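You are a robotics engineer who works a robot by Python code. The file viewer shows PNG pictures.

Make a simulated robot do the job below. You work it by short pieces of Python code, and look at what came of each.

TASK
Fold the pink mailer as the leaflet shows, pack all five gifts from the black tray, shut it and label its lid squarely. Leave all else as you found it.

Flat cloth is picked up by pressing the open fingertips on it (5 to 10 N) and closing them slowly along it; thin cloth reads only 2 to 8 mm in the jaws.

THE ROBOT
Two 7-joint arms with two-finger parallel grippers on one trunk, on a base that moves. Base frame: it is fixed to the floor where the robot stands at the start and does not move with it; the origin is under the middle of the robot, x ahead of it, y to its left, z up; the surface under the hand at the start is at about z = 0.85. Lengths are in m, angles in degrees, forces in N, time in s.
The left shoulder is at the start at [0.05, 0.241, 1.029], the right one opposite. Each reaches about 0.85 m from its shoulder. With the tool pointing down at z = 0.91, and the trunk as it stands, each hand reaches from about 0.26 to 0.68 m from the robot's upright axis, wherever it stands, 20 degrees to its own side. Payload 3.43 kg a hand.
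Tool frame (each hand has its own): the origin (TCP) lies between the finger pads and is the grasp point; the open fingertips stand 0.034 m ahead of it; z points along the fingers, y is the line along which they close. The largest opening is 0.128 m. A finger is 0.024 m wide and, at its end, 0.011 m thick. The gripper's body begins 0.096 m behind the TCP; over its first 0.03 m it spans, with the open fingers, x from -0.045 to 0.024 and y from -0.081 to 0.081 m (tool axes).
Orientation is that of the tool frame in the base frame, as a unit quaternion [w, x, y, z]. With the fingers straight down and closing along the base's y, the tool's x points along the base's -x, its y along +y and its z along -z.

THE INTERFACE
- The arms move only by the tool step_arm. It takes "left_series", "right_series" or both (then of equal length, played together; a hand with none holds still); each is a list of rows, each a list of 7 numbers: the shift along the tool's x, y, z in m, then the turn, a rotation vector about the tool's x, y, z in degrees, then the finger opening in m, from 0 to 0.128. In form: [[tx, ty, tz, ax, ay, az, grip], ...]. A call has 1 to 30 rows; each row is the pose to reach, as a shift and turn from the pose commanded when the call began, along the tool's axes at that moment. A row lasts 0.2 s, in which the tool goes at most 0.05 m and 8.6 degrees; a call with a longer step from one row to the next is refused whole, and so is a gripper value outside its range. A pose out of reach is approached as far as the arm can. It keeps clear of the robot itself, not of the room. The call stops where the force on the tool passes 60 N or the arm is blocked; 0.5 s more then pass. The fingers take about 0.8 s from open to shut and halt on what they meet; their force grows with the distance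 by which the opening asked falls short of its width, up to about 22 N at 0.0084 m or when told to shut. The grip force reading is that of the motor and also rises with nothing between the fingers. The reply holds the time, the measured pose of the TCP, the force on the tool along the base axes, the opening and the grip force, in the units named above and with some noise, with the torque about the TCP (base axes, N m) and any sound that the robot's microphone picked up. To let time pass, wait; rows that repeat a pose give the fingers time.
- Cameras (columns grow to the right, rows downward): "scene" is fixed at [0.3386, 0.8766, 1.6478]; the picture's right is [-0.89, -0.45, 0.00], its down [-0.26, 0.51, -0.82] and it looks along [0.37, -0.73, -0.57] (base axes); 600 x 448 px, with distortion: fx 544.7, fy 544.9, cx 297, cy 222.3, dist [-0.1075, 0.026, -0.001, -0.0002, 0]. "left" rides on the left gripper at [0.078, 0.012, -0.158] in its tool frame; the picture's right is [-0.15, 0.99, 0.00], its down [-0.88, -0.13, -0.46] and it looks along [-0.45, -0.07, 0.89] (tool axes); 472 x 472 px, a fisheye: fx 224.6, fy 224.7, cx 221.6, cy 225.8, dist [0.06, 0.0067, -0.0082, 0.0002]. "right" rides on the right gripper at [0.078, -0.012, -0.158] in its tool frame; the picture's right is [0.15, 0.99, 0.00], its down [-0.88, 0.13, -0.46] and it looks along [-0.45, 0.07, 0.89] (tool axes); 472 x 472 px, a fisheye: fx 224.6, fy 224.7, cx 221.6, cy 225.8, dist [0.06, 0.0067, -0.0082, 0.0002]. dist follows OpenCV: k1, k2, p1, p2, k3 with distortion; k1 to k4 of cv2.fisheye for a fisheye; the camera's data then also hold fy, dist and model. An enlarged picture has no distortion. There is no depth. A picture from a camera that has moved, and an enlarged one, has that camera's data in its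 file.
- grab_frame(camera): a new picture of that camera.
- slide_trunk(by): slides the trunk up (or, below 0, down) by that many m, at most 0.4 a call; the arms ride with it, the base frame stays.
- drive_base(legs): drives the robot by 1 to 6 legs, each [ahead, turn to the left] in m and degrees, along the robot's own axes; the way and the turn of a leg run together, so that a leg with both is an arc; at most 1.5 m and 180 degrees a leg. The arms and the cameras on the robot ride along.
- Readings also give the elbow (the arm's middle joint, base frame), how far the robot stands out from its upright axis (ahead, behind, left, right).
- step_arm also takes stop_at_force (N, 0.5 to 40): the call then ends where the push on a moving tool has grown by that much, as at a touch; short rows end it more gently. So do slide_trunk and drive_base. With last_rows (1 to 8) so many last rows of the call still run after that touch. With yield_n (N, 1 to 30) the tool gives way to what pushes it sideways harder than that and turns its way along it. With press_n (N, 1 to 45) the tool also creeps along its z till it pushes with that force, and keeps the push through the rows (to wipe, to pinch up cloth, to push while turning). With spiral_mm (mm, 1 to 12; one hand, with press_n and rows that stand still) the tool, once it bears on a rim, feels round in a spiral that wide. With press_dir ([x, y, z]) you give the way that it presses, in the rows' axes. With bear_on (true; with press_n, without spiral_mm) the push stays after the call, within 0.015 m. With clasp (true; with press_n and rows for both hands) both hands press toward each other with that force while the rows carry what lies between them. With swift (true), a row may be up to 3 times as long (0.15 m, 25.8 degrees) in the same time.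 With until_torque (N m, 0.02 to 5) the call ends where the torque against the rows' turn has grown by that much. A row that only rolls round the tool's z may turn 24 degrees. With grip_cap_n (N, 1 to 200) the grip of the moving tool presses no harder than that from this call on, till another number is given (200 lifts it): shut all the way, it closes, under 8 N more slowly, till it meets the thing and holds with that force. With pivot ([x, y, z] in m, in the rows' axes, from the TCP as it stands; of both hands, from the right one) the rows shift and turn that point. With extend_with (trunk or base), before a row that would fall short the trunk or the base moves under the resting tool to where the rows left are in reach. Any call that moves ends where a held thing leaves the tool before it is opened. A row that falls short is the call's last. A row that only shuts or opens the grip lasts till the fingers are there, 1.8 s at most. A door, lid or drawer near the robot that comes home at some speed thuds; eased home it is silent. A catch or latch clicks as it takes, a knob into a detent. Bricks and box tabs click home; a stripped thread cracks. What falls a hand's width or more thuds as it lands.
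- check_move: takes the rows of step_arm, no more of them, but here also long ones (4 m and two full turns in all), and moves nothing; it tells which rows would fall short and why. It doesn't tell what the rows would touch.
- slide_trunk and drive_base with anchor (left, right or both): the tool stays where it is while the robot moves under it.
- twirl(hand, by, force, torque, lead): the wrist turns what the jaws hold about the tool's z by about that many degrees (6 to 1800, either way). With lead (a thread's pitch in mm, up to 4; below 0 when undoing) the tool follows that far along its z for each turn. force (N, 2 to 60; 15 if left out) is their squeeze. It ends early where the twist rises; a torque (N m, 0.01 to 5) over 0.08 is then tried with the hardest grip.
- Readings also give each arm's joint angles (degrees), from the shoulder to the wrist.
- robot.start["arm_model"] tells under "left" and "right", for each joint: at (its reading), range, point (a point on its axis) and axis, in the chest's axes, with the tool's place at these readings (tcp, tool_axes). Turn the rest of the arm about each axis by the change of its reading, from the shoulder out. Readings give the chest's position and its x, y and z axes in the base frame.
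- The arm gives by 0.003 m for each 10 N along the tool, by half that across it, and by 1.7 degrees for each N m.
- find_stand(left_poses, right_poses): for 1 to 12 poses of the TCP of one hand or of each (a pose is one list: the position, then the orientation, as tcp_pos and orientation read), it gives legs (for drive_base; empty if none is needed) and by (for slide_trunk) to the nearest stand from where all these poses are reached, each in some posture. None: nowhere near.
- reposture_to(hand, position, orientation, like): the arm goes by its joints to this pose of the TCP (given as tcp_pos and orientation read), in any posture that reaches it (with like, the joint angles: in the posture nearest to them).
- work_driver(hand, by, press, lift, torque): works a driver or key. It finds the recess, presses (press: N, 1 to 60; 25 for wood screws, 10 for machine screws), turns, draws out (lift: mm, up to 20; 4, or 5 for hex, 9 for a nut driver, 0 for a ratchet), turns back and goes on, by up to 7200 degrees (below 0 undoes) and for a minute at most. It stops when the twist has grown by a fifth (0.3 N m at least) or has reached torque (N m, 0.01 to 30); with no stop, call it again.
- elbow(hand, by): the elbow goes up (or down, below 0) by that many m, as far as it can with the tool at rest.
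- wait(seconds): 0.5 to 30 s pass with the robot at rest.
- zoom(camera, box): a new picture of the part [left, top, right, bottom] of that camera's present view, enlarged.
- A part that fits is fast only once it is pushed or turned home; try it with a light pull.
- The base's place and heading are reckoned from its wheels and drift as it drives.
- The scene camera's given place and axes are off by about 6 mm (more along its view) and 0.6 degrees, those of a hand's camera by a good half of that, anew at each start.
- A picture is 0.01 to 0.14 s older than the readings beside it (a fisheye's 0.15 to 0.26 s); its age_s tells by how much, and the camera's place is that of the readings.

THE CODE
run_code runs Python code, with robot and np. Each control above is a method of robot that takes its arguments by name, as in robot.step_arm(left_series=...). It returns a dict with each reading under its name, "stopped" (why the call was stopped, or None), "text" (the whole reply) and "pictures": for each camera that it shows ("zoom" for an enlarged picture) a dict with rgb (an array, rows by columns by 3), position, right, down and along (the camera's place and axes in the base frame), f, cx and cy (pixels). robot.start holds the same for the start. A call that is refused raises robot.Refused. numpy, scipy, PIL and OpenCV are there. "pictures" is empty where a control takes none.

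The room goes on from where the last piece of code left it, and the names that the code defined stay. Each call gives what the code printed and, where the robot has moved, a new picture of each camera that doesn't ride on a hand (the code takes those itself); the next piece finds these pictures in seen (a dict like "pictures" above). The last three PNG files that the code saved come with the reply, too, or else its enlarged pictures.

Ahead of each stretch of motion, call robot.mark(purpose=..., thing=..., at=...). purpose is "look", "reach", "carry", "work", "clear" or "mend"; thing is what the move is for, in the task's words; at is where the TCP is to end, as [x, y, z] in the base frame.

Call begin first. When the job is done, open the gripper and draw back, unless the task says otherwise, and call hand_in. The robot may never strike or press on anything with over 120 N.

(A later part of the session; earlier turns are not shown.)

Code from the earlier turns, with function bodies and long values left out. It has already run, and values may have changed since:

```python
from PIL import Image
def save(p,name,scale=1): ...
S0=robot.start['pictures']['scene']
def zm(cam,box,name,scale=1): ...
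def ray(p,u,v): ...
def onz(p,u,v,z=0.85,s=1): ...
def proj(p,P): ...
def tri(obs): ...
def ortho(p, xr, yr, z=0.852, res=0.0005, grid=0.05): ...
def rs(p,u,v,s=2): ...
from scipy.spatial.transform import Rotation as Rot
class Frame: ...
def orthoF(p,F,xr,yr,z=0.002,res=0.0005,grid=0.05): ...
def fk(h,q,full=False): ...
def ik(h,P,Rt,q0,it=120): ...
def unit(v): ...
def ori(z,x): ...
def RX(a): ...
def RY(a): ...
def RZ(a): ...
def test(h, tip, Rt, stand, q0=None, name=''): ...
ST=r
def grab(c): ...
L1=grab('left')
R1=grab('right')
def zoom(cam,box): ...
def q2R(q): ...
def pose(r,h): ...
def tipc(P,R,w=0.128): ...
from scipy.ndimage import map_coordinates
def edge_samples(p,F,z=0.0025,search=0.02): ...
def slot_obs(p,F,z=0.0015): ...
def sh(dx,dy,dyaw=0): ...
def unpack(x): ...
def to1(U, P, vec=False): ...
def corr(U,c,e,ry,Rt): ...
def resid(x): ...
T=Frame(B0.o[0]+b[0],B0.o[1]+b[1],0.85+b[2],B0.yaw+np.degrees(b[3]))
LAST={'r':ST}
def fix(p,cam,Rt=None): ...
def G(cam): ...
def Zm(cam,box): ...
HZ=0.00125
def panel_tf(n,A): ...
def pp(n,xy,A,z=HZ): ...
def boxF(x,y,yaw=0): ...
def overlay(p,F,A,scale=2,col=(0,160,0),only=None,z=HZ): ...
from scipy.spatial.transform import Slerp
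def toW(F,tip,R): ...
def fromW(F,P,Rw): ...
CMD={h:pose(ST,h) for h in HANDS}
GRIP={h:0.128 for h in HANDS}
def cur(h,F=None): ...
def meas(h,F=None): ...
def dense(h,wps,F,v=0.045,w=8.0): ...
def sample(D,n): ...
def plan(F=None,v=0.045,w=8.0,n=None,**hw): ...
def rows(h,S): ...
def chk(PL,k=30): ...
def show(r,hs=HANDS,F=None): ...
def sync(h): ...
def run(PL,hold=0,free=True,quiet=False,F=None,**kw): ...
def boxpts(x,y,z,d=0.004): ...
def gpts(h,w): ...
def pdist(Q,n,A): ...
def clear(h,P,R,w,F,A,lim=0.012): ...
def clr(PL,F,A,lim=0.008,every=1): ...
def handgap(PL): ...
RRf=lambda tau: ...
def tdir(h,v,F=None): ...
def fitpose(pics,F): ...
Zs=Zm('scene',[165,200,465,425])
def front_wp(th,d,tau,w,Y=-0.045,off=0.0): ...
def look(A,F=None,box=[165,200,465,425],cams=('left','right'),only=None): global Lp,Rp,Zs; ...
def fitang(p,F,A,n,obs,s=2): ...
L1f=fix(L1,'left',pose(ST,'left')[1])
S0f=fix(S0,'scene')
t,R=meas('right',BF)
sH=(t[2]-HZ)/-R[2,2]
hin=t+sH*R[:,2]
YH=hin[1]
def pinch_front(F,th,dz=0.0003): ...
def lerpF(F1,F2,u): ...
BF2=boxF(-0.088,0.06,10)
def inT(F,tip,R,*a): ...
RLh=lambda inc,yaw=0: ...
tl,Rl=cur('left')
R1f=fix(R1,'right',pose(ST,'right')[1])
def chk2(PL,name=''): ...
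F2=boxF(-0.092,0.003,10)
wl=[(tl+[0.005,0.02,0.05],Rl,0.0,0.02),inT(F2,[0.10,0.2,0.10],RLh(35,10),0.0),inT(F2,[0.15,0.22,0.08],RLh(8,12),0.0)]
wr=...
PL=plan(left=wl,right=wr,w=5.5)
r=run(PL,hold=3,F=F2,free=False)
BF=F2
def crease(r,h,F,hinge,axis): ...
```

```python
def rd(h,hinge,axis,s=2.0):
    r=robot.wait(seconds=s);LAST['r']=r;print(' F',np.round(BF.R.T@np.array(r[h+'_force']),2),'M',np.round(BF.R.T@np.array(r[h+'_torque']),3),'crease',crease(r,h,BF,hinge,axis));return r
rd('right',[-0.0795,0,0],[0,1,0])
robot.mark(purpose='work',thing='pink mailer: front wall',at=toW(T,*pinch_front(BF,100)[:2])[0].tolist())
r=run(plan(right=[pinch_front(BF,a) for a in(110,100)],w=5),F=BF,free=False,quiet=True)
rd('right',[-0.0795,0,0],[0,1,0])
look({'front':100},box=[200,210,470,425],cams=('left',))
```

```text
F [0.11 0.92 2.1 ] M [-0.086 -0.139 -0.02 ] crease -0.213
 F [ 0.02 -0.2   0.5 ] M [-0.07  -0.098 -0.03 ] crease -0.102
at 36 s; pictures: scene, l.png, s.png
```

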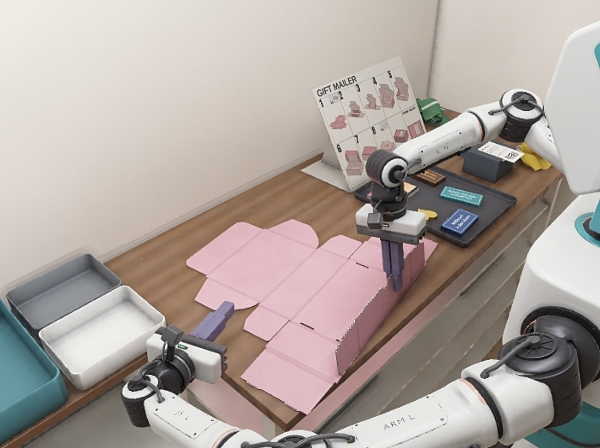

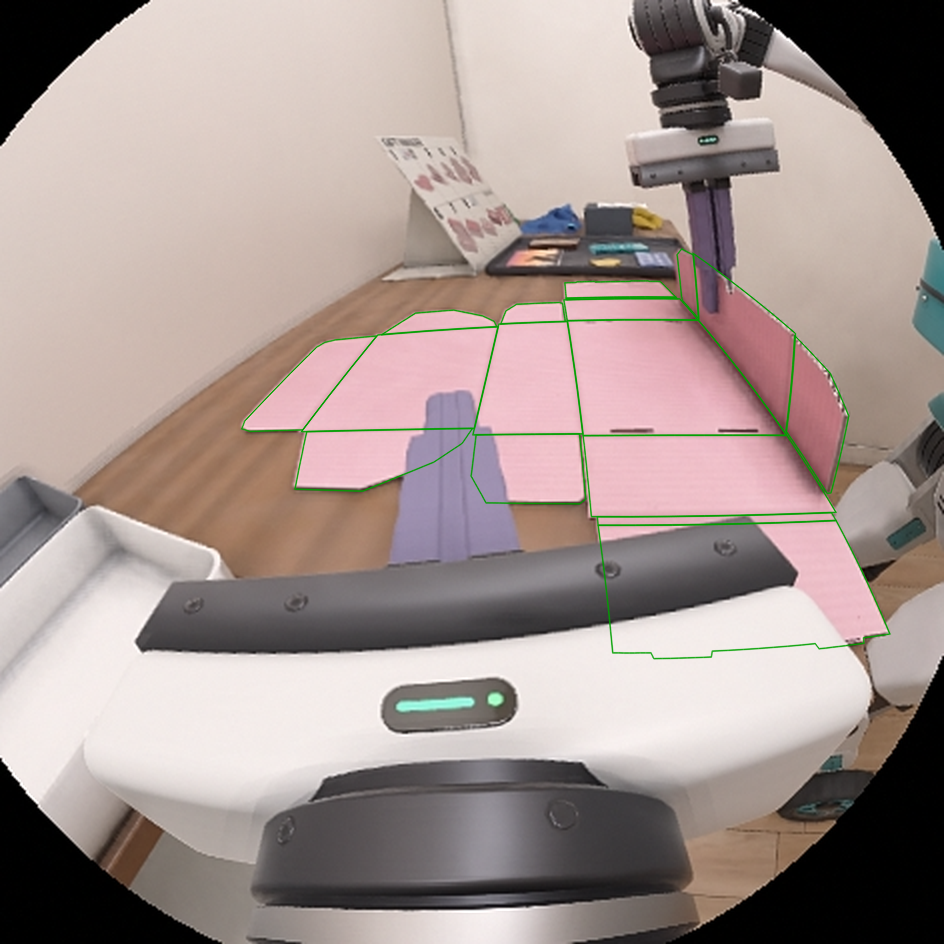

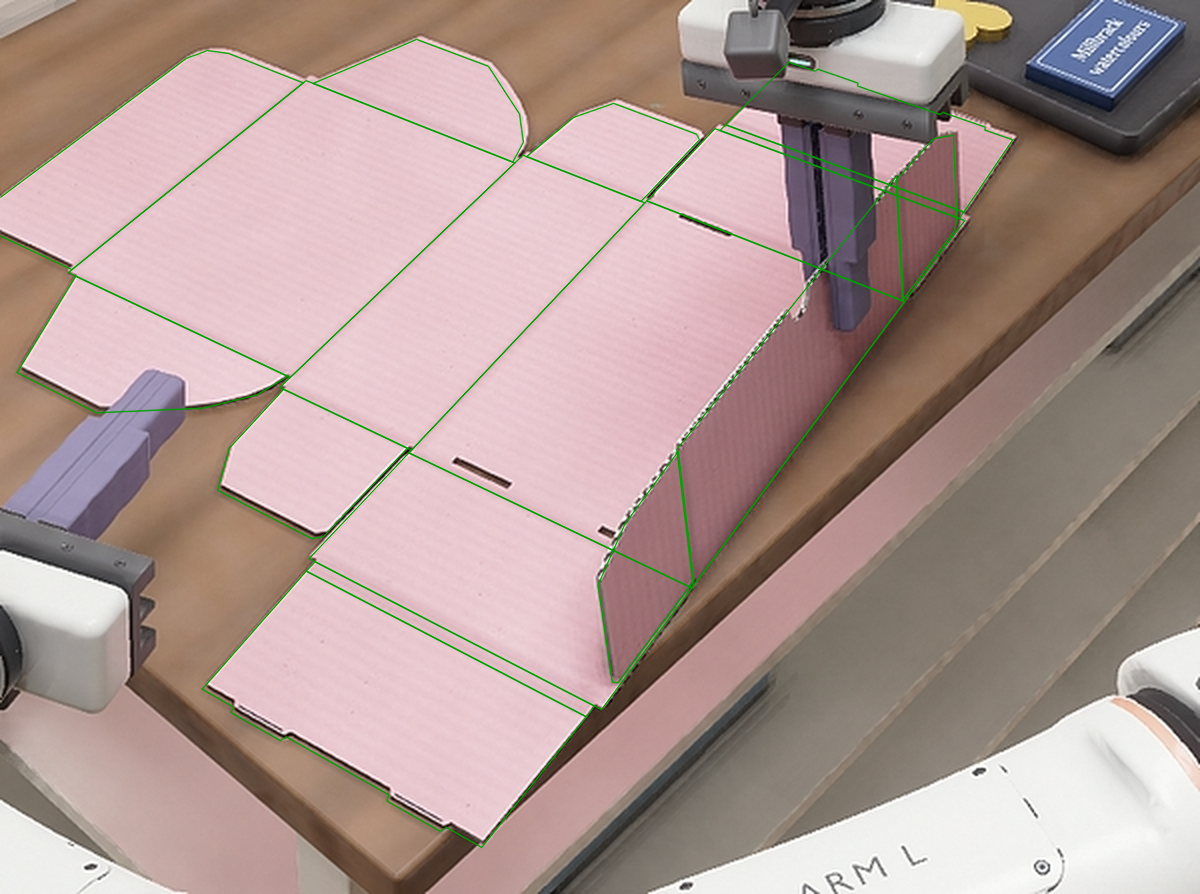

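```python
print(LAST['r']['left_force'],LAST['r']['left_torque'])
a,b,_=pinch_front(BF,90)
robot.mark(purpose='work',thing='pink mailer: front wall',at=toW(T,a,b)[0].tolist())
r=run(plan(right=[(a,b,0.0)],w=5),F=BF,free=False,quiet=True)
rd('right',[-0.0795,0,0],[0,1,0])
look({'front':90},box=[200,210,470,425],cams=('left',))
```

```text
[-0.9, -0.5, -0.2] [0.0, 0.01, 0.0]
 F [ 0.68 -0.74  0.2 ] M [-0.118 -0.123  0.01 ] crease -0.07
at 38 s; pictures: scene, l.png, s.png
```

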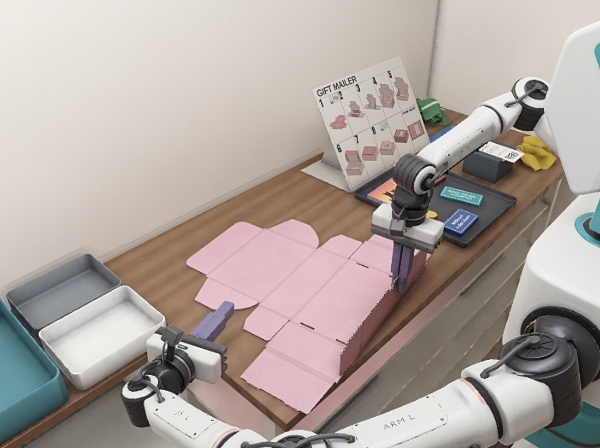

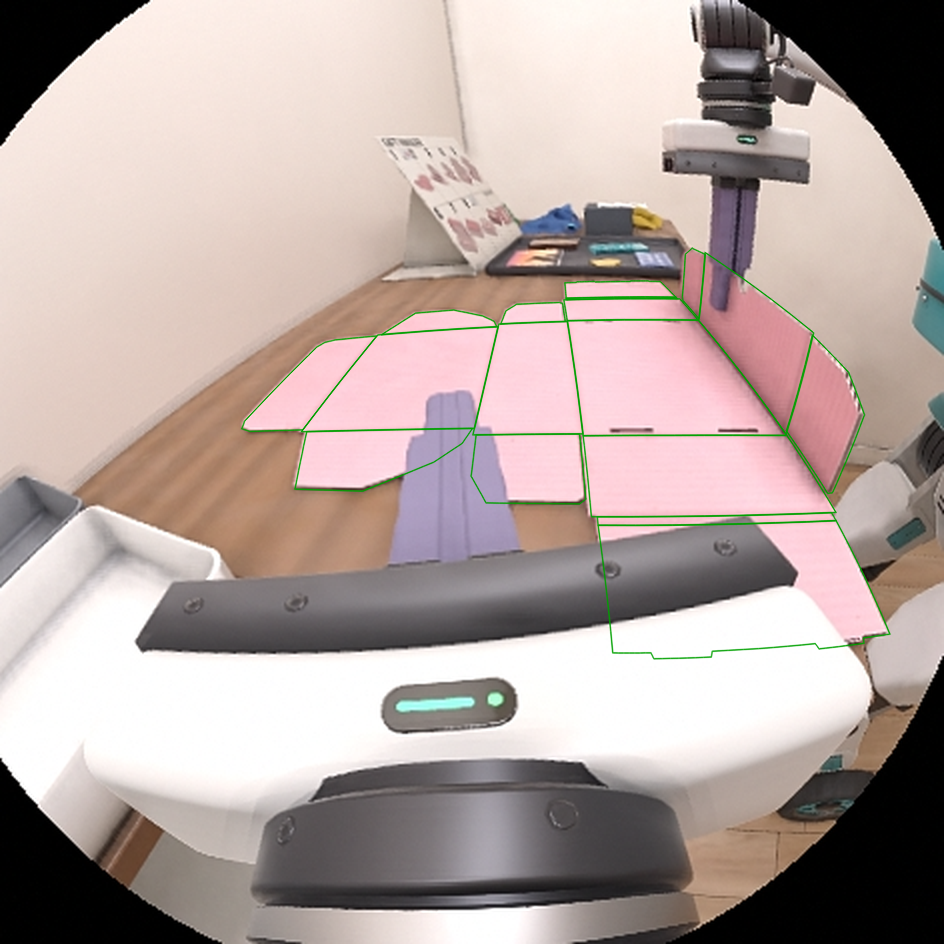

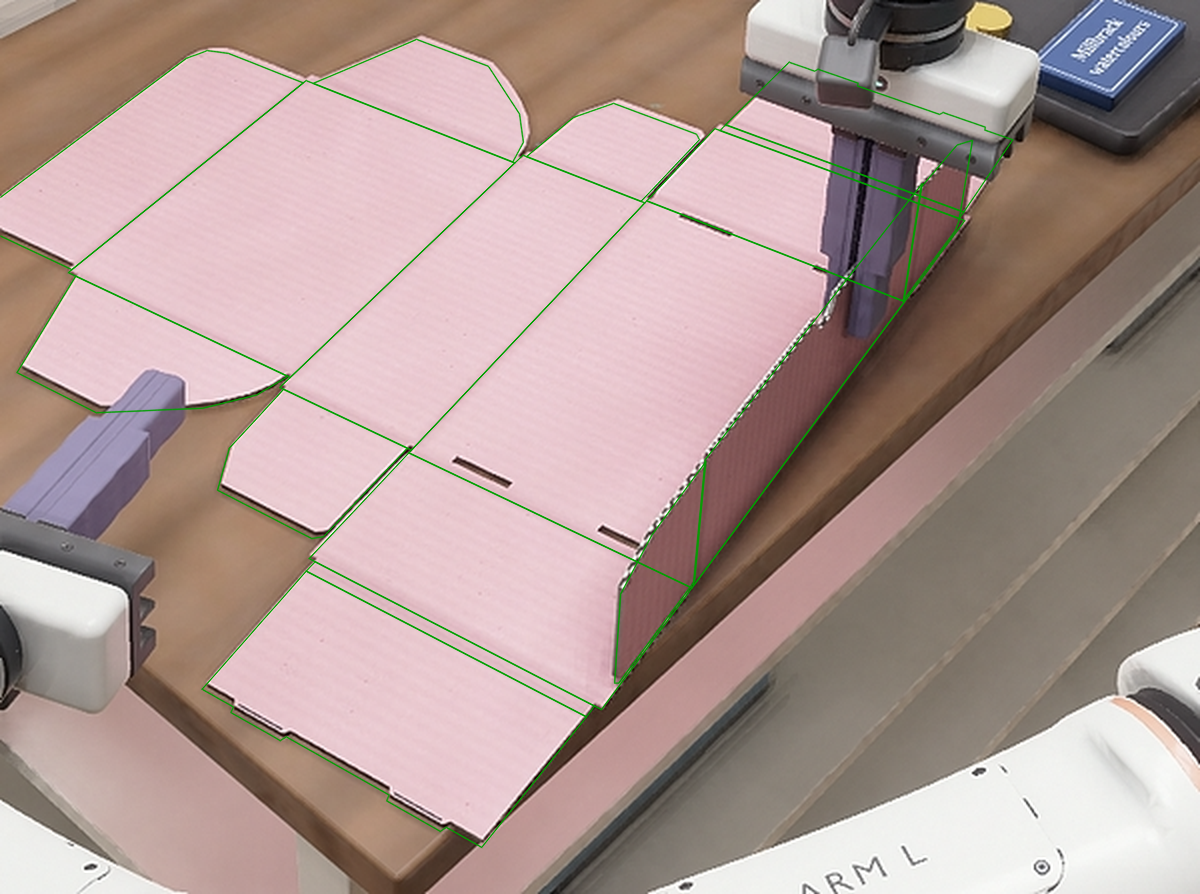

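```python
r=run(plan(right=[(a,b,0.045)]),hold=2,F=BF)
rd('right',[-0.0795,0,0],[0,1,0],1.0)
look({'front':80},box=[200,210,470,425],cams=('left','right'))
BF=fitpose([Zs],BF)
```

```text
left tip [0.1478 0.219  0.0789] err mm [-2.2 -1.  -1.1] 0.6deg F [ 0.3  0.1 -0.1] w 0.0002 gf 17.1 q [  67   62  -83   60   -5   69 -105]
right tip [-0.0803 -0.0439  0.0433] err mm [-0.3  0.7  0.7] 0.3deg F [-0.6 -0.2 -0.4] w 0.0447 gf 0.4 q [ 114   12 -109   98  -68   74  -21]
t 39.8 stopped: None ["right joints allow a turn about the tool's z of: [230.0, -150.0]"]
 F [-0.74  0.33  0.2 ] M [-0.001  0.01   0.02 ] crease -0.047
[(40, 3)] rms 0.38 pose [-0.0866  0.0011  0.    ] 10.01
at 41 s; pictures: scene, l.png, r.png, s.png
```

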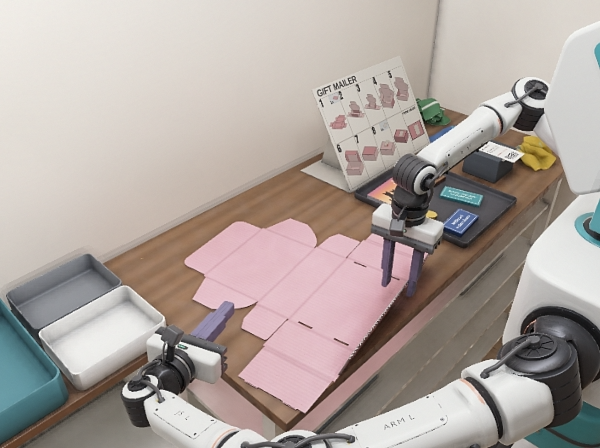

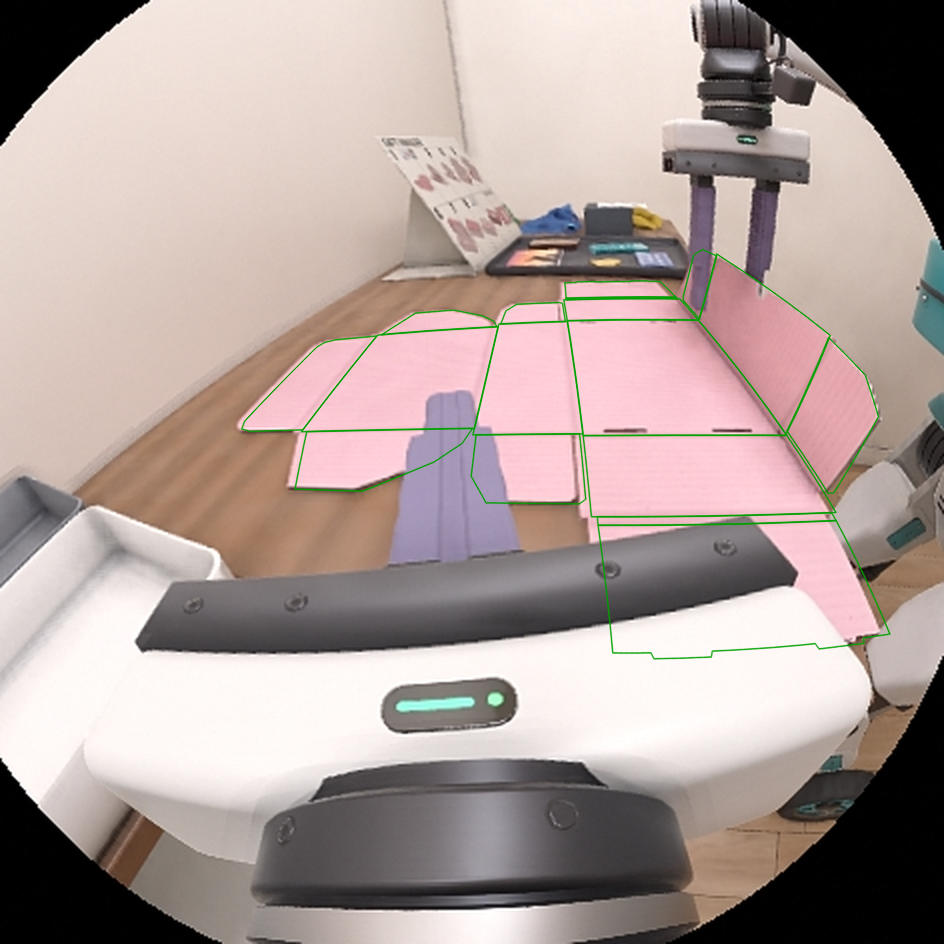

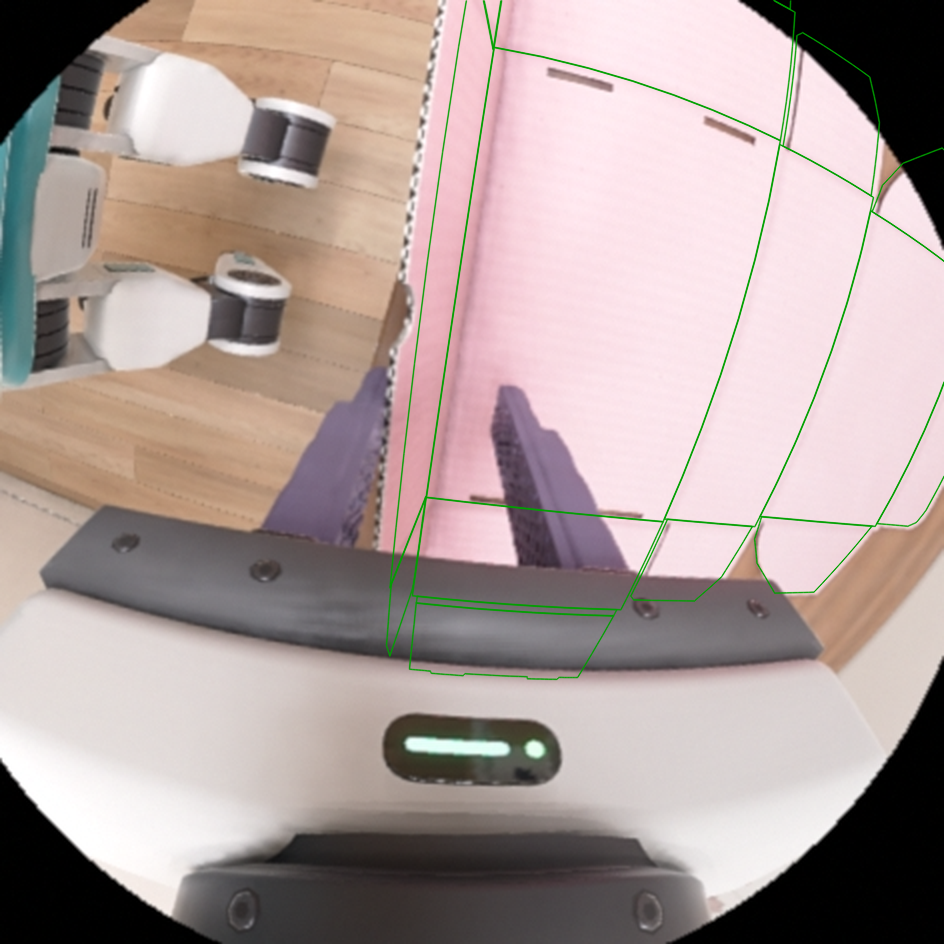

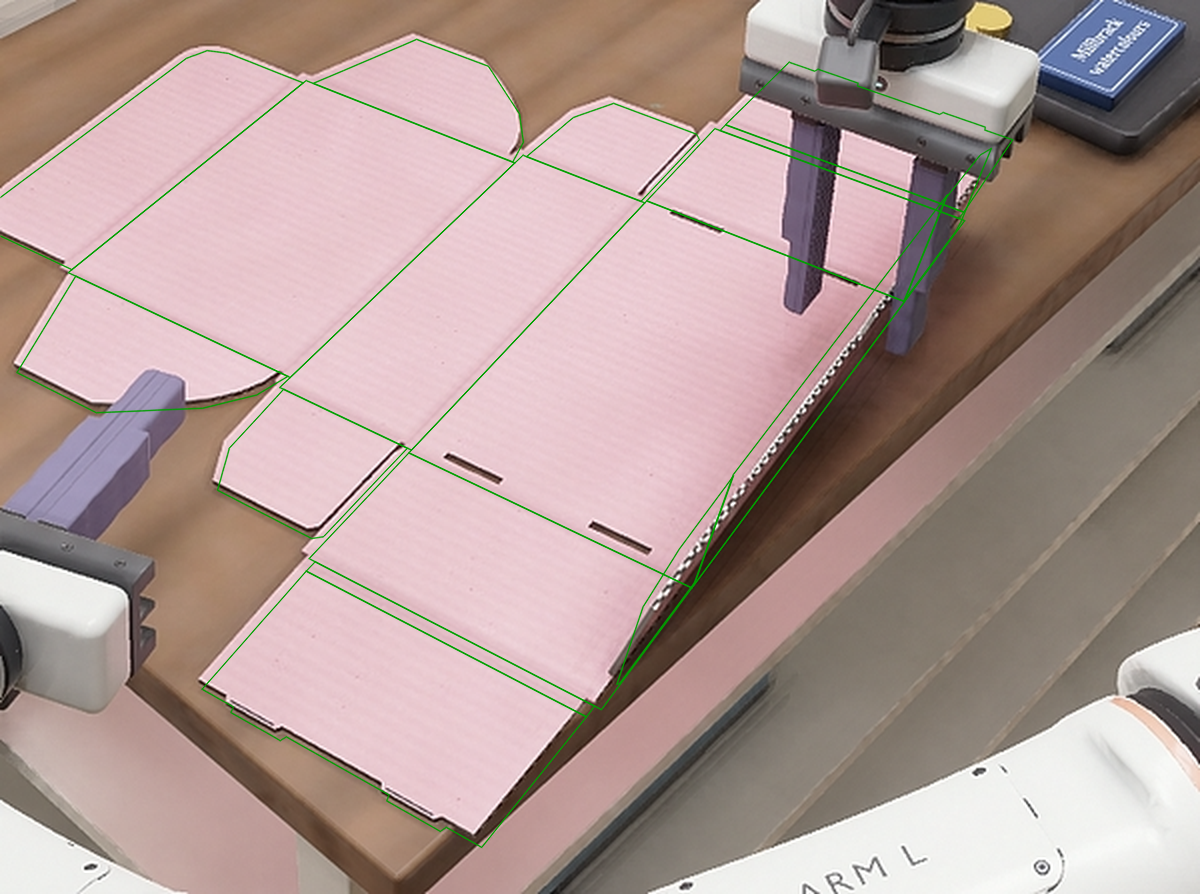

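```python
Lp=G('left');fitang(Lp,BF,{'front':72},'front',[('earFL',(-0.156,0.168),(866,376)),('front',(-0.161,0.12),(830,336))])
hl=np.array([0.055,0.045,0.0025+0.0085])
wl=[(hl+[0.03,0.07,0.045],RLh(32,4),0.0),(hl+[0,0.003,0.008],RLh(45),0.0,0.025)]
PLl=plan(F=BF,left=wl);chk2(PLl);clr(PLl,BF,{'front':70});handgap(PLl)
def sweep_front(th,s=0.066,w=0.045,Y=-0.03):
    R=RRf(0);A={'front':th}
    if th>=90: Q=pp('front',[-0.0795-s,Y],A,z=0)[0]
    else:
        E=pp('front',[-0.161,Y],A,z=0)[0];Q=np.array([E[0],Y,E[2]-(0.0815-s)])
    return (Q+w/2*R[:,1],R,w)
print(meas('right',BF)[0],sweep_front(72)[0])
angs=[80,90,100,110,120,130,140,147]
wr=[sweep_front(a) for a in angs]
P2={'right':[(*toW(BF,a,b),c) for a,b,c in wr],'left':[(*toW(BF,hl,RLh(45)),0.0)]*len(wr)};handgap(P2);chk2({'right':P2['right']})
for a,x in zip(angs,P2['right']): print(a,clear('right',*x,BF,{'front':a},0.008),clear('left',*P2['left'][0],BF,{'front':a},0.015))
```

```text
front 74.0 [-0.9 -0.9  1.2  0.2]
 7 ['every row is in reach']
hand gap mm [256 224 195 169 146 123 104]
[-0.0852 -0.0412  0.0434] [-0.0834 -0.03    0.0629]
hand gap mm [93 80 70 59 49 38 28 23]
 8 ['every row is in reach']
80 ['f--front 0'] ['f+-table 3', 'f+-base 0', 'f--table 3', 'f--base 0', 'f--back 12']
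90 ['f--front -0'] ['f+-table 3', 'f+-base 0', 'f--table 3', 'f--base 0', 'f--back 12']
100 ['f--front -0'] ['f+-table 3', 'f+-base 0', 'f--table 3', 'f--base 0', 'f--back 12']
110 ['f--front -0'] ['f+-table 3', 'f+-base 0', 'f--table 3', 'f--base 0', 'f--back 12']
120 ['f--front -0'] ['f+-table 3', 'f+-base 0', 'f--table 3', 'f--base 0', 'f--back 12']
130 ['f--front 0'] ['f+-table 3', 'f+-base 0', 'f--table 3', 'f--base 0', 'f--back 12']
140 ['f--front 0'] ['f+-table 3', 'f+-base 0', 'f--table 3', 'f--base 0', 'f--back 12']
147 ['f--front -0'] ['f+-table 3', 'f+-base 0', 'f--table 3', 'f--base 0', 'f--back 12']
at 41 s; pictures: scene
```

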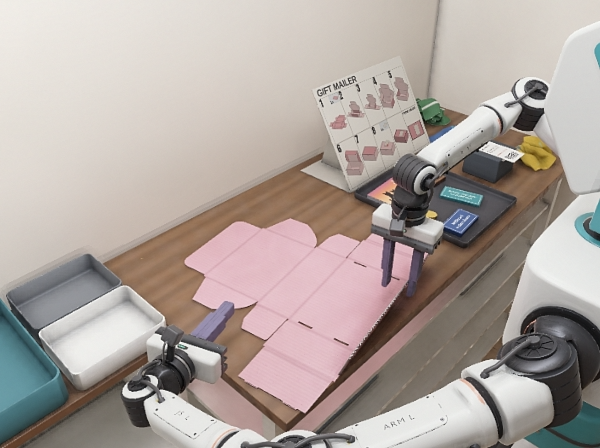

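```python
robot.mark(purpose='reach',thing='pink mailer: hold the base',at=toW(BF,hl,RLh(45))[0].tolist())
r=run(PLl,F=BF,quiet=True)
def press(h,n,dirv=[0,0,-1],F=None,k=3):
    r=run({h:[(*CMD[h],GRIP[h])]*k},press_n=n,press_dir=tdir(h,dirv,F),bear_on=True,F=F or BF,quiet=True);show(r,[h],F or BF);return r
press('left',20)
wr=[(*sweep_front(a,Y=-0.041),0.012) for a in[76,90,100,110,120,130,137,143]]
PL=plan(F=BF,right=wr)
robot.mark(purpose='work',thing='pink mailer: front wall',at=PL['right'][-1][0].tolist())
r=run(PL,F=BF,free=False)
Lq=G('left');Image.fromarray(overlay(Lq,BF,{'front':143})).save('a.png')
wr=[(*sweep_front(a,Y=-0.041),0.016) for a in[130,115,100,90,76]]
r=run(plan(F=BF,right=wr),F=BF)
look({'front':90},box=[200,210,470,425],cams=('left',))
```

```text
left is 10.2 mm from its aim
left tip [0.0527 0.0482 0.0092] err mm [-0.2 -0.2  0.2] 0.5deg F [-2.6  3.2 13.2] w 0.0002 gf 17.2 q [  92   51 -105   92  -50   46  -60]
t 43.6 stopped: None ["left joints allow a turn about the tool's z of: [120.0, -260.0]"]
left tip [0.0556 0.0453 0.0088] err mm [ 2.7 -3.1 -0.3] 1.3deg F [ 0.1  0.3 20.1] w 0.0002 gf 17.0 q [  91   51 -104   91  -49   45  -61]
right tip [-0.0076 -0.0415  0.0429] err mm [-2.5 -0.5  0.9] 0.4deg F [-4.4 -0.5  4.5] w 0.0457 gf 1.9 q [ 109    5 -109   76  -67   80  -35]
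t 45.9 stopped: None ["right joints allow a turn about the tool's z of: [230.0, -140.0]"]
left tip [0.0559 0.0452 0.0088] err mm [ 3.  -3.1 -0.3] 1.3deg F [ 0.6  0.2 19.8] w 0.0002 gf 18.0 q [  90   51 -104   91  -49   45  -61]
right tip [-0.0782 -0.0411  0.0635] err mm [-0.1 -0.  -0.5] 0.1deg F [-0.1 -0.3  0. ] w 0.0452 gf 0.0 q [ 115   12 -107   95  -66   77  -23]
t 48.4 stopped: None ["right joints allow a turn about the tool's z of: [230.0, -150.0]"]
at 48 s; pictures: scene, a.png, l.png, s.png
```

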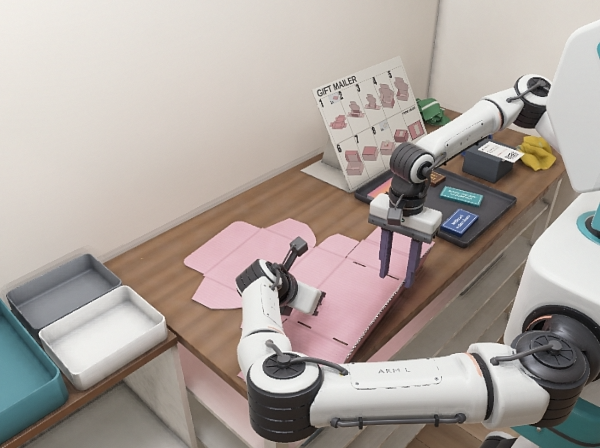

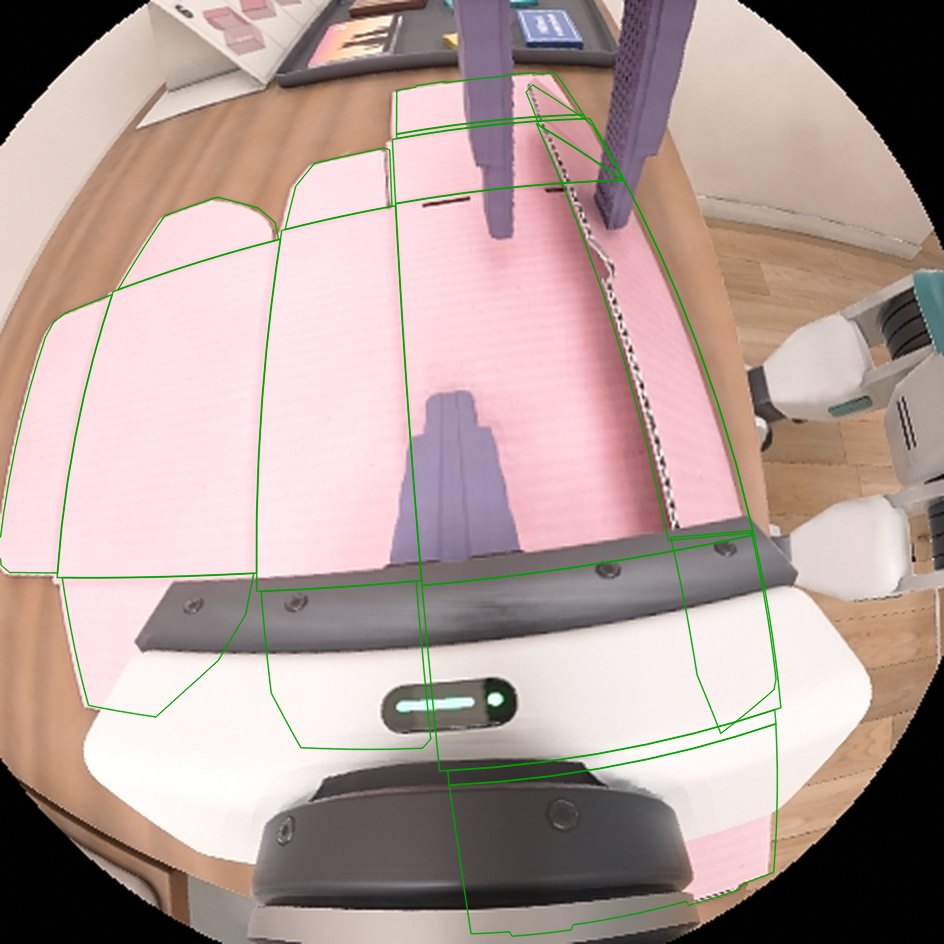

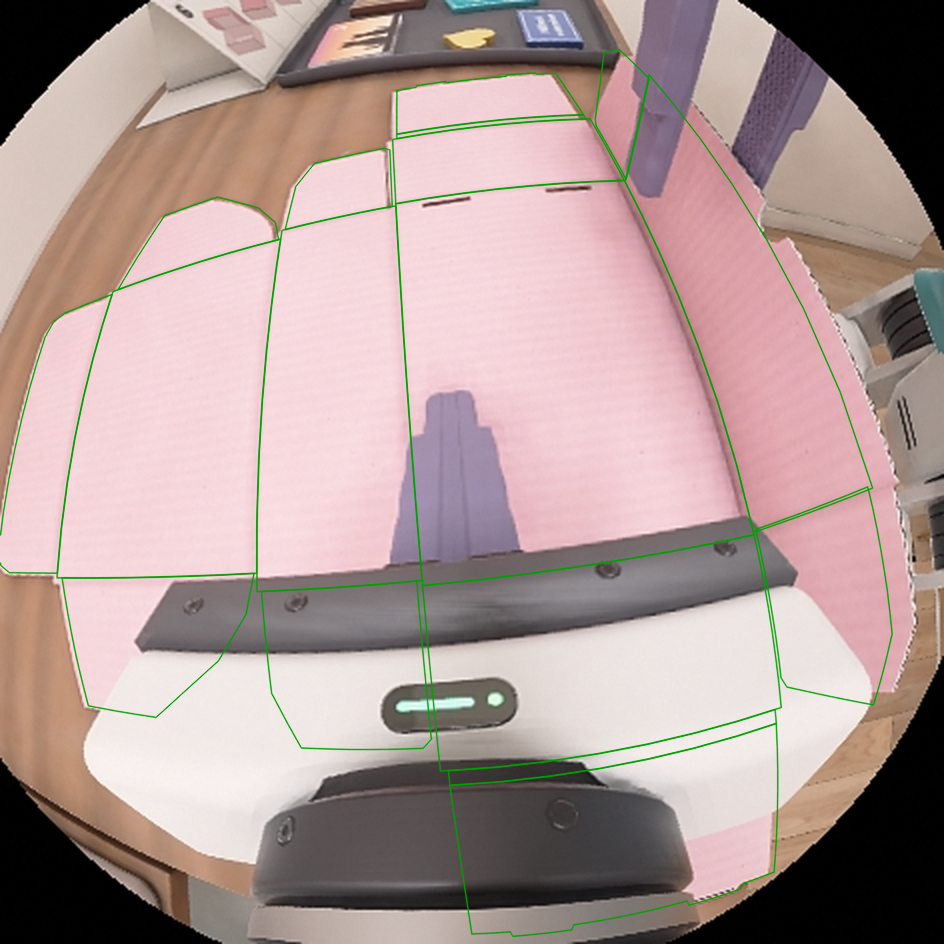

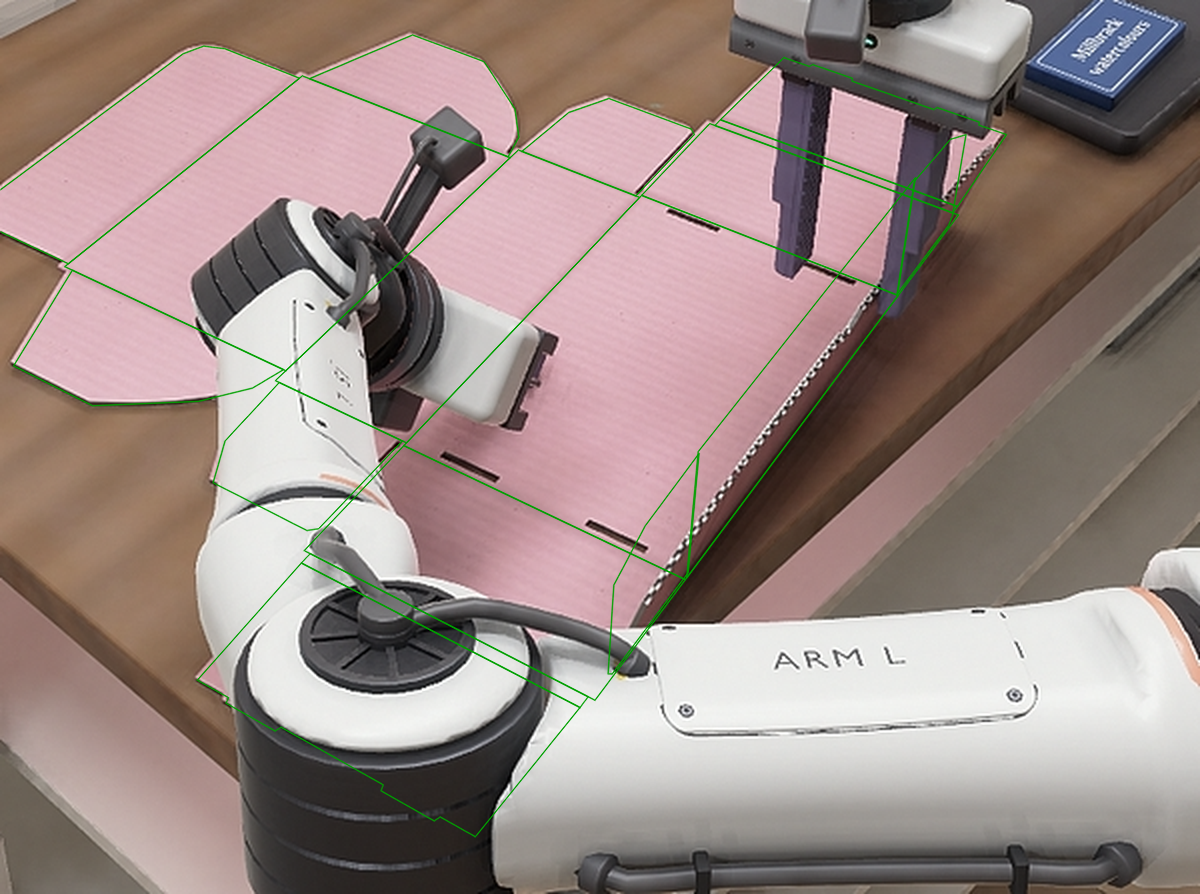

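```python
p=Zm('right',[160,150,280,270]);save(p,'a.png',2)
Lq2=Lq;fitang(Lq,BF,{'front':140},'front',[('front',(-0.161,0.12),(676,531)),('front',(-0.161,-0.12),(543,124))])
fitang(Lp,BF,{'front':76},'front',[('front',(-0.161,0.12),(899,481)),('front',(-0.161,0.0105),(789,240))])
r=robot.wait(seconds=3);LAST['r']=r;show(r,F=BF);print(r['right_torque'])
```

```text
front 140.5 [ 0.7  6.6 -3.1 -5. ]
front 77.4 [ 1.7 -0.   0.9 -8. ]
left tip [0.056  0.0452 0.0088] err mm [ 3.1 -3.2 -0.2] 1.4deg F [ 0.1 -0.2 19.9] w 0.0002 gf 17.4 q [  90   51 -104   91  -49   45  -61]
right tip [-0.0781 -0.0415  0.0638] err mm [-0.  -0.4 -0.2] 0.1deg F [ 0.2 -0.5 -2.2] w 0.0452 gf 0.3 q [ 115   12 -107   95  -66   77  -23]
t 51.4 stopped: None []
[-0.04, -0.01, 0.03]
at 51 s; pictures: scene, a.png
```

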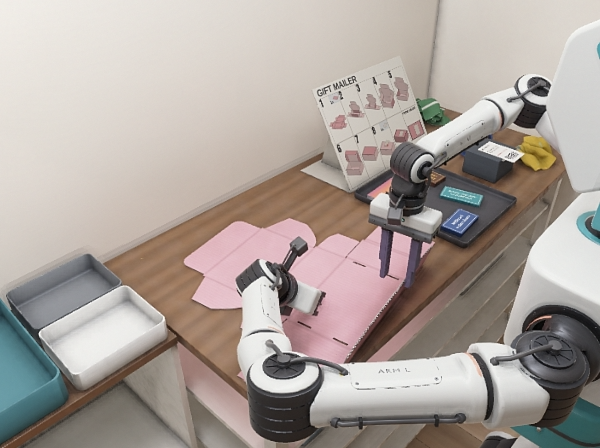

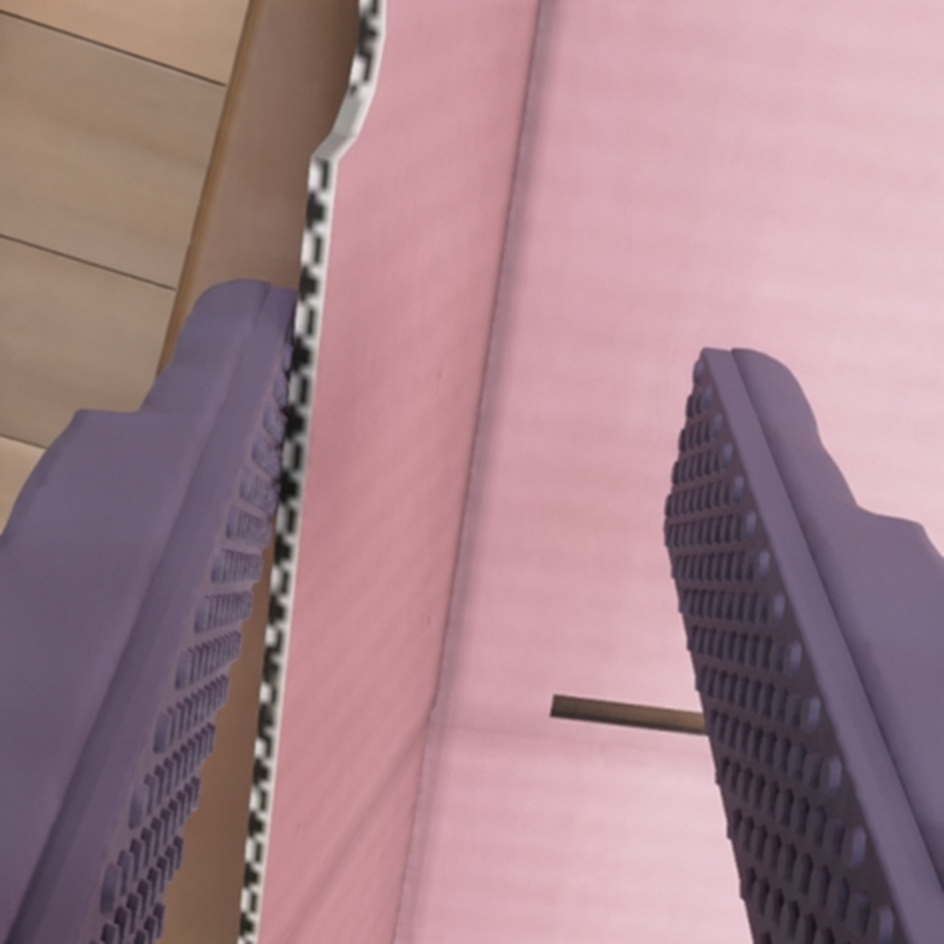

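```python
t,R=cur('right',BF)
r=run(plan(F=BF,right=[(t,R,0.08)]),hold=2,F=BF,quiet=True)
Lp=G('left')
from scipy.ndimage import gaussian_filter
def edgefit(p,F,A,n,segs,rng,panel=None):
    """scan the angle of panel n for the strongest picture edge along the given flat segments"""
    g=gaussian_filter(p['rgb'].astype(float),(0.7,0.7,0));gm=np.sqrt((np.gradient(g,axis=0)**2+np.gradient(g,axis=1)**2).sum(2));sc=[]
    for a in rng:
        uv=np.vstack([proj(p,F.w(pp(pn,np.linspace(x,y,25),{**A,n:a}))) for pn,x,y in segs]);sc.append(map_coordinates(gm,[uv[:,1],uv[:,0]],order=1).mean())
    sc=np.array(sc);i=sc.argmax();print(n,'best',rng[i],'score %.1f median %.1f'%(sc[i],np.median(sc)));return rng[i]
fseg=[('front',(-0.161,0.02),(-0.161,0.11)),('earFL',(-0.159,0.12),(-0.156,0.168))]
a=edgefit(Lp,BF,{},'front',fseg,np.arange(50,110,0.5))
Image.fromarray(overlay(Lp,BF,{'front':a})).save('l.png')
p=Zm('right',[160,150,280,270]);save(p,'a.png',2)
```

```text
front best 74.5 score 44.3 median 2.6
at 53 s; pictures: scene, l.png, a.png
```

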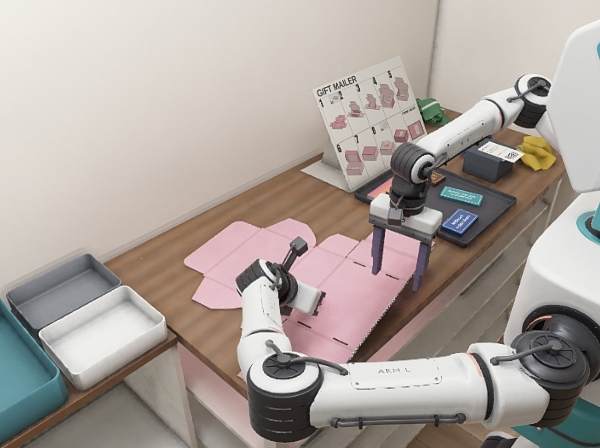

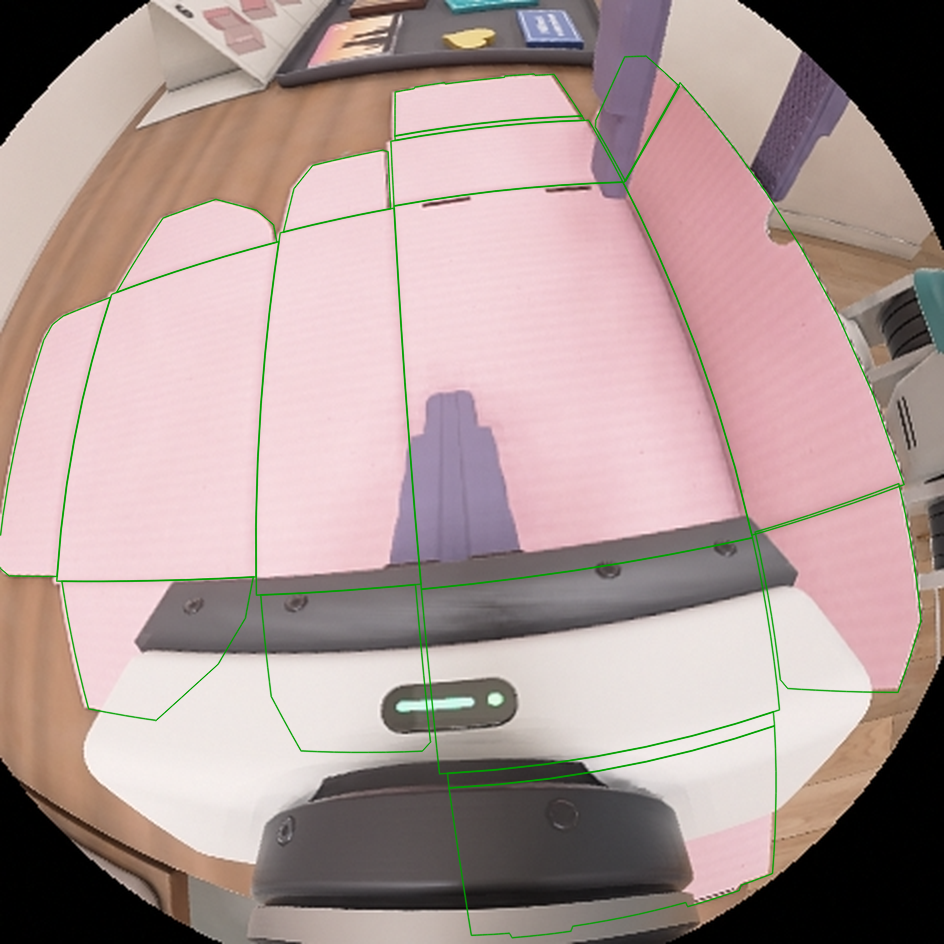

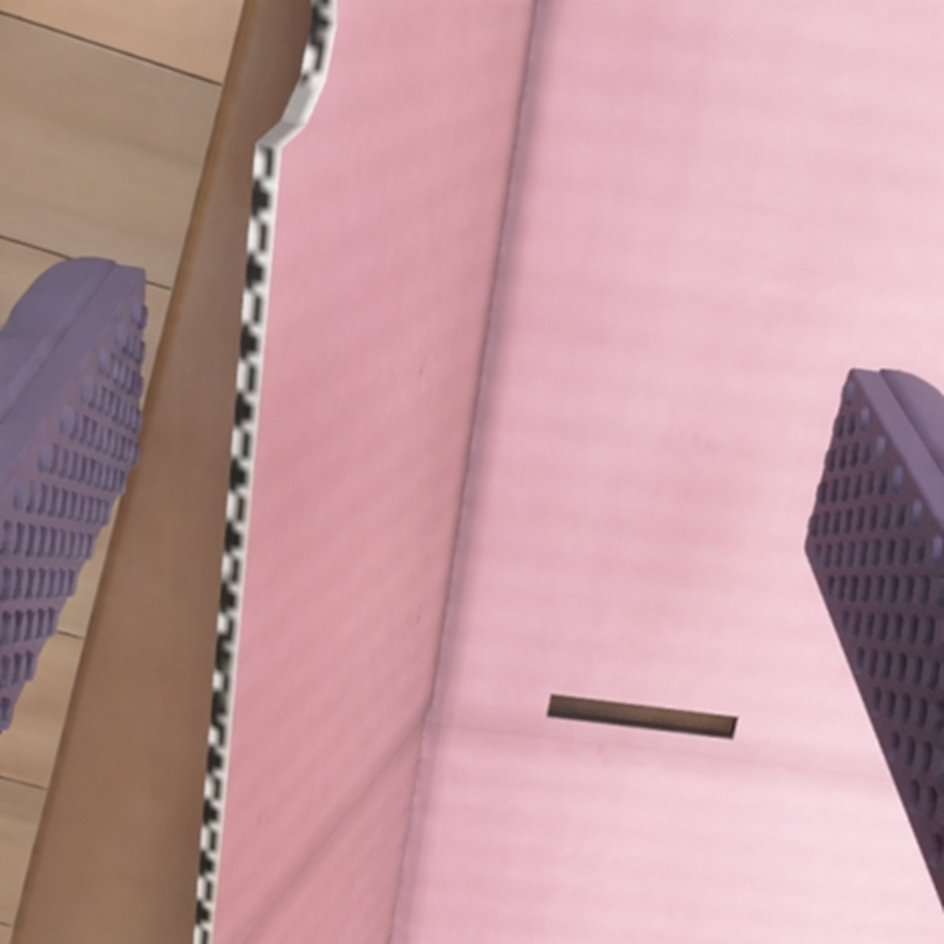

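```python
A={'front':74.5}
Zs=Zm('scene',[200,210,470,425]);BF=fitpose([Zs],BF)
YH=-0.041;sH=0.038
def rollM(rho,py=-0.19,pz=0.002):
    Rm=RX(rho);p=np.array([0,py,pz]);return Rm,p-Rm@p
def pinchB(th,rho=0,dz=0.0):
    R=RRf(90-th);tip=np.array([-0.0795,YH,HZ])-sH*R[:,2];Rm,t=rollM(rho);return Rm@tip+t+[0,0,dz],Rm@R
class RF:
    def __init__(s,F,Rm,t): s.R=F.R@Rm;s.o=F.w(t)
    def w(s,P): return np.array(P,float)@s.R.T+s.o
    def l(s,P): return (np.array(P,float)-s.o)@s.R
sync('left');tl,Rl=cur('left',BF)
pre=np.array([0.155,0.215,0.083])
wl=[(tl+[0.005,0.02,0.03],Rl,0.0,0.02),(np.array([0.12,0.17,0.085]),RLh(28,6),0.0),(pre,RLh(16,12),0.0)]
a,b=pinchB(76);wr=[(a-0.008*b[:,2],b,0.03,0.012),(a,b,0.012,0.008)]
PL1=plan(F=BF,left=wl,right=wr);chk2(PL1);clr(PL1,BF,A,0.006)
RHO=16;Fr=RF(BF,*rollM(RHO))
chk2(plan(F=BF,right=wr+[pinchB(76,8),pinchB(76,RHO)]))
ent=[(np.array([0.158,0.15,0.0655]),RLh(16,5),0.0),(np.array([0.158,0.07,0.043]),RLh(16,0),0.0)]
chk2(plan(F=BF,left=wl+ent+[(np.array([0.155,0.075,0.063]),RLh(2),0.0)]))
for w_ in [wl[-1]]+ent: print(clear('left',*toW(BF,w_[0],w_[1]),0,Fr,A,0.02))
```

```text
[(23, 2)] rms 0.3 pose [-0.0846  0.0012  0.    ] 10.1
 7 ['every row is in reach']
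right 6 ['f+-front 6', 'f--front 3']
 6 ['every row is in reach']
 12 ['every row is in reach']
[]
['body-innerL 5', 'f+-earBL 18', 'f--earBL 19']
['body-earBL 9', 'body-sideL 7', 'body-spineL 9', 'body-innerL 9', 'body-flapL 16', 'f+-back 18', 'f+-lid 19', 'f+-earBL 16', 'f+-flapL 19', 'f--back 18', 'f--lid 18', 'f--earBL 17', 'f--flapL 18']
at 53 s; pictures: scene, 138_zoom.png
```

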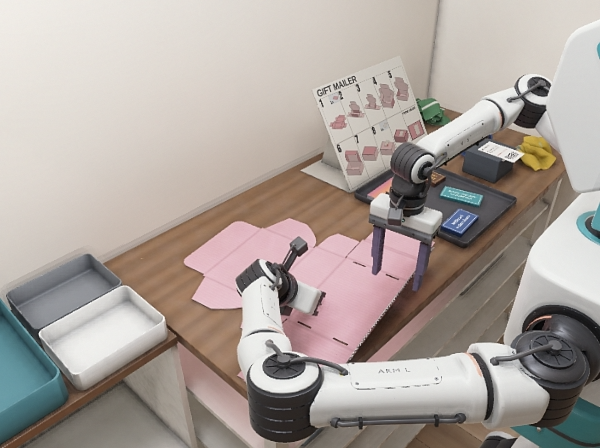

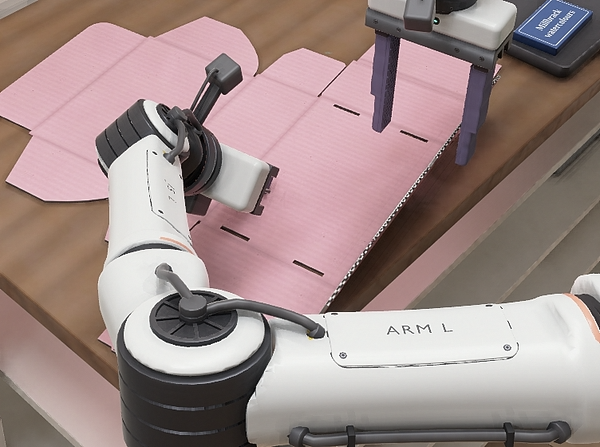

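```python
robot.mark(purpose='reach',thing='pink mailer: front wall as a handle',at=PL1['right'][-1][0].tolist())
PL1=plan(F=BF,left=wl,right=wr,w=6)
P,R,_=PL1['right'][-1];PL1['right']+= [(P,R,0.0)]*3;PL1['left']+=[PL1['left'][-1]]*3
r=run(PL1,F=BF,free=False)
robot.mark(purpose='work',thing='pink mailer: tilt it to get under the back wall',at=toW(BF,*pinchB(76,RHO))[0].tolist())
r=run(plan(F=BF,w=3,v=0.012,right=[(*pinchB(76,x,0.001),0.0) for x in(4,8,12,16)]),F=BF,free=False)
look(A,F=Fr,box=[170,190,470,425],cams=('left',))
```

```text
left is 8.7 mm from its aim
left tip [0.1539 0.2145 0.0736] err mm [0. 0. 0.] 0.0deg F [-0.7  0.1  0.3] w 0.0002 gf 17.3 q [ 73  61 -86  61 -15  66 -96]
right tip [-0.0887 -0.0411  0.038 ] err mm [ 0.  -0.1 -0.1] 0.3deg F [ 0.4  0.5 -1. ] w 0.0026 gf 22.3 q [ 119   13 -113  113  -83   64   -4]
t 56.5 stopped: None ["left joints allow a turn about the tool's z of: [80.0, -290.0]", "right joints allow a turn about the tool's z of: [180.0, -160.0]"]
left tip [0.1537 0.2144 0.0734] err mm [-0.1 -0.1 -0.1] 0.1deg F [ 0.2 -0.5 -0.3] w 0.0002 gf 16.9 q [ 73  61 -86  61 -15  66 -96]
right tip [-0.0892 -0.0569  0.0789] err mm [-0.5 -0.2  0.1] 0.4deg F [0.  0.  0.5] w 0.0026 gf 21.6 q [ 118   32 -108  119  -80   58  -14]
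t 58.4 stopped: None ["right joints allow a turn about the tool's z of: [220.0, -160.0]"]
at 58 s; pictures: scene, l.png, s.png
```

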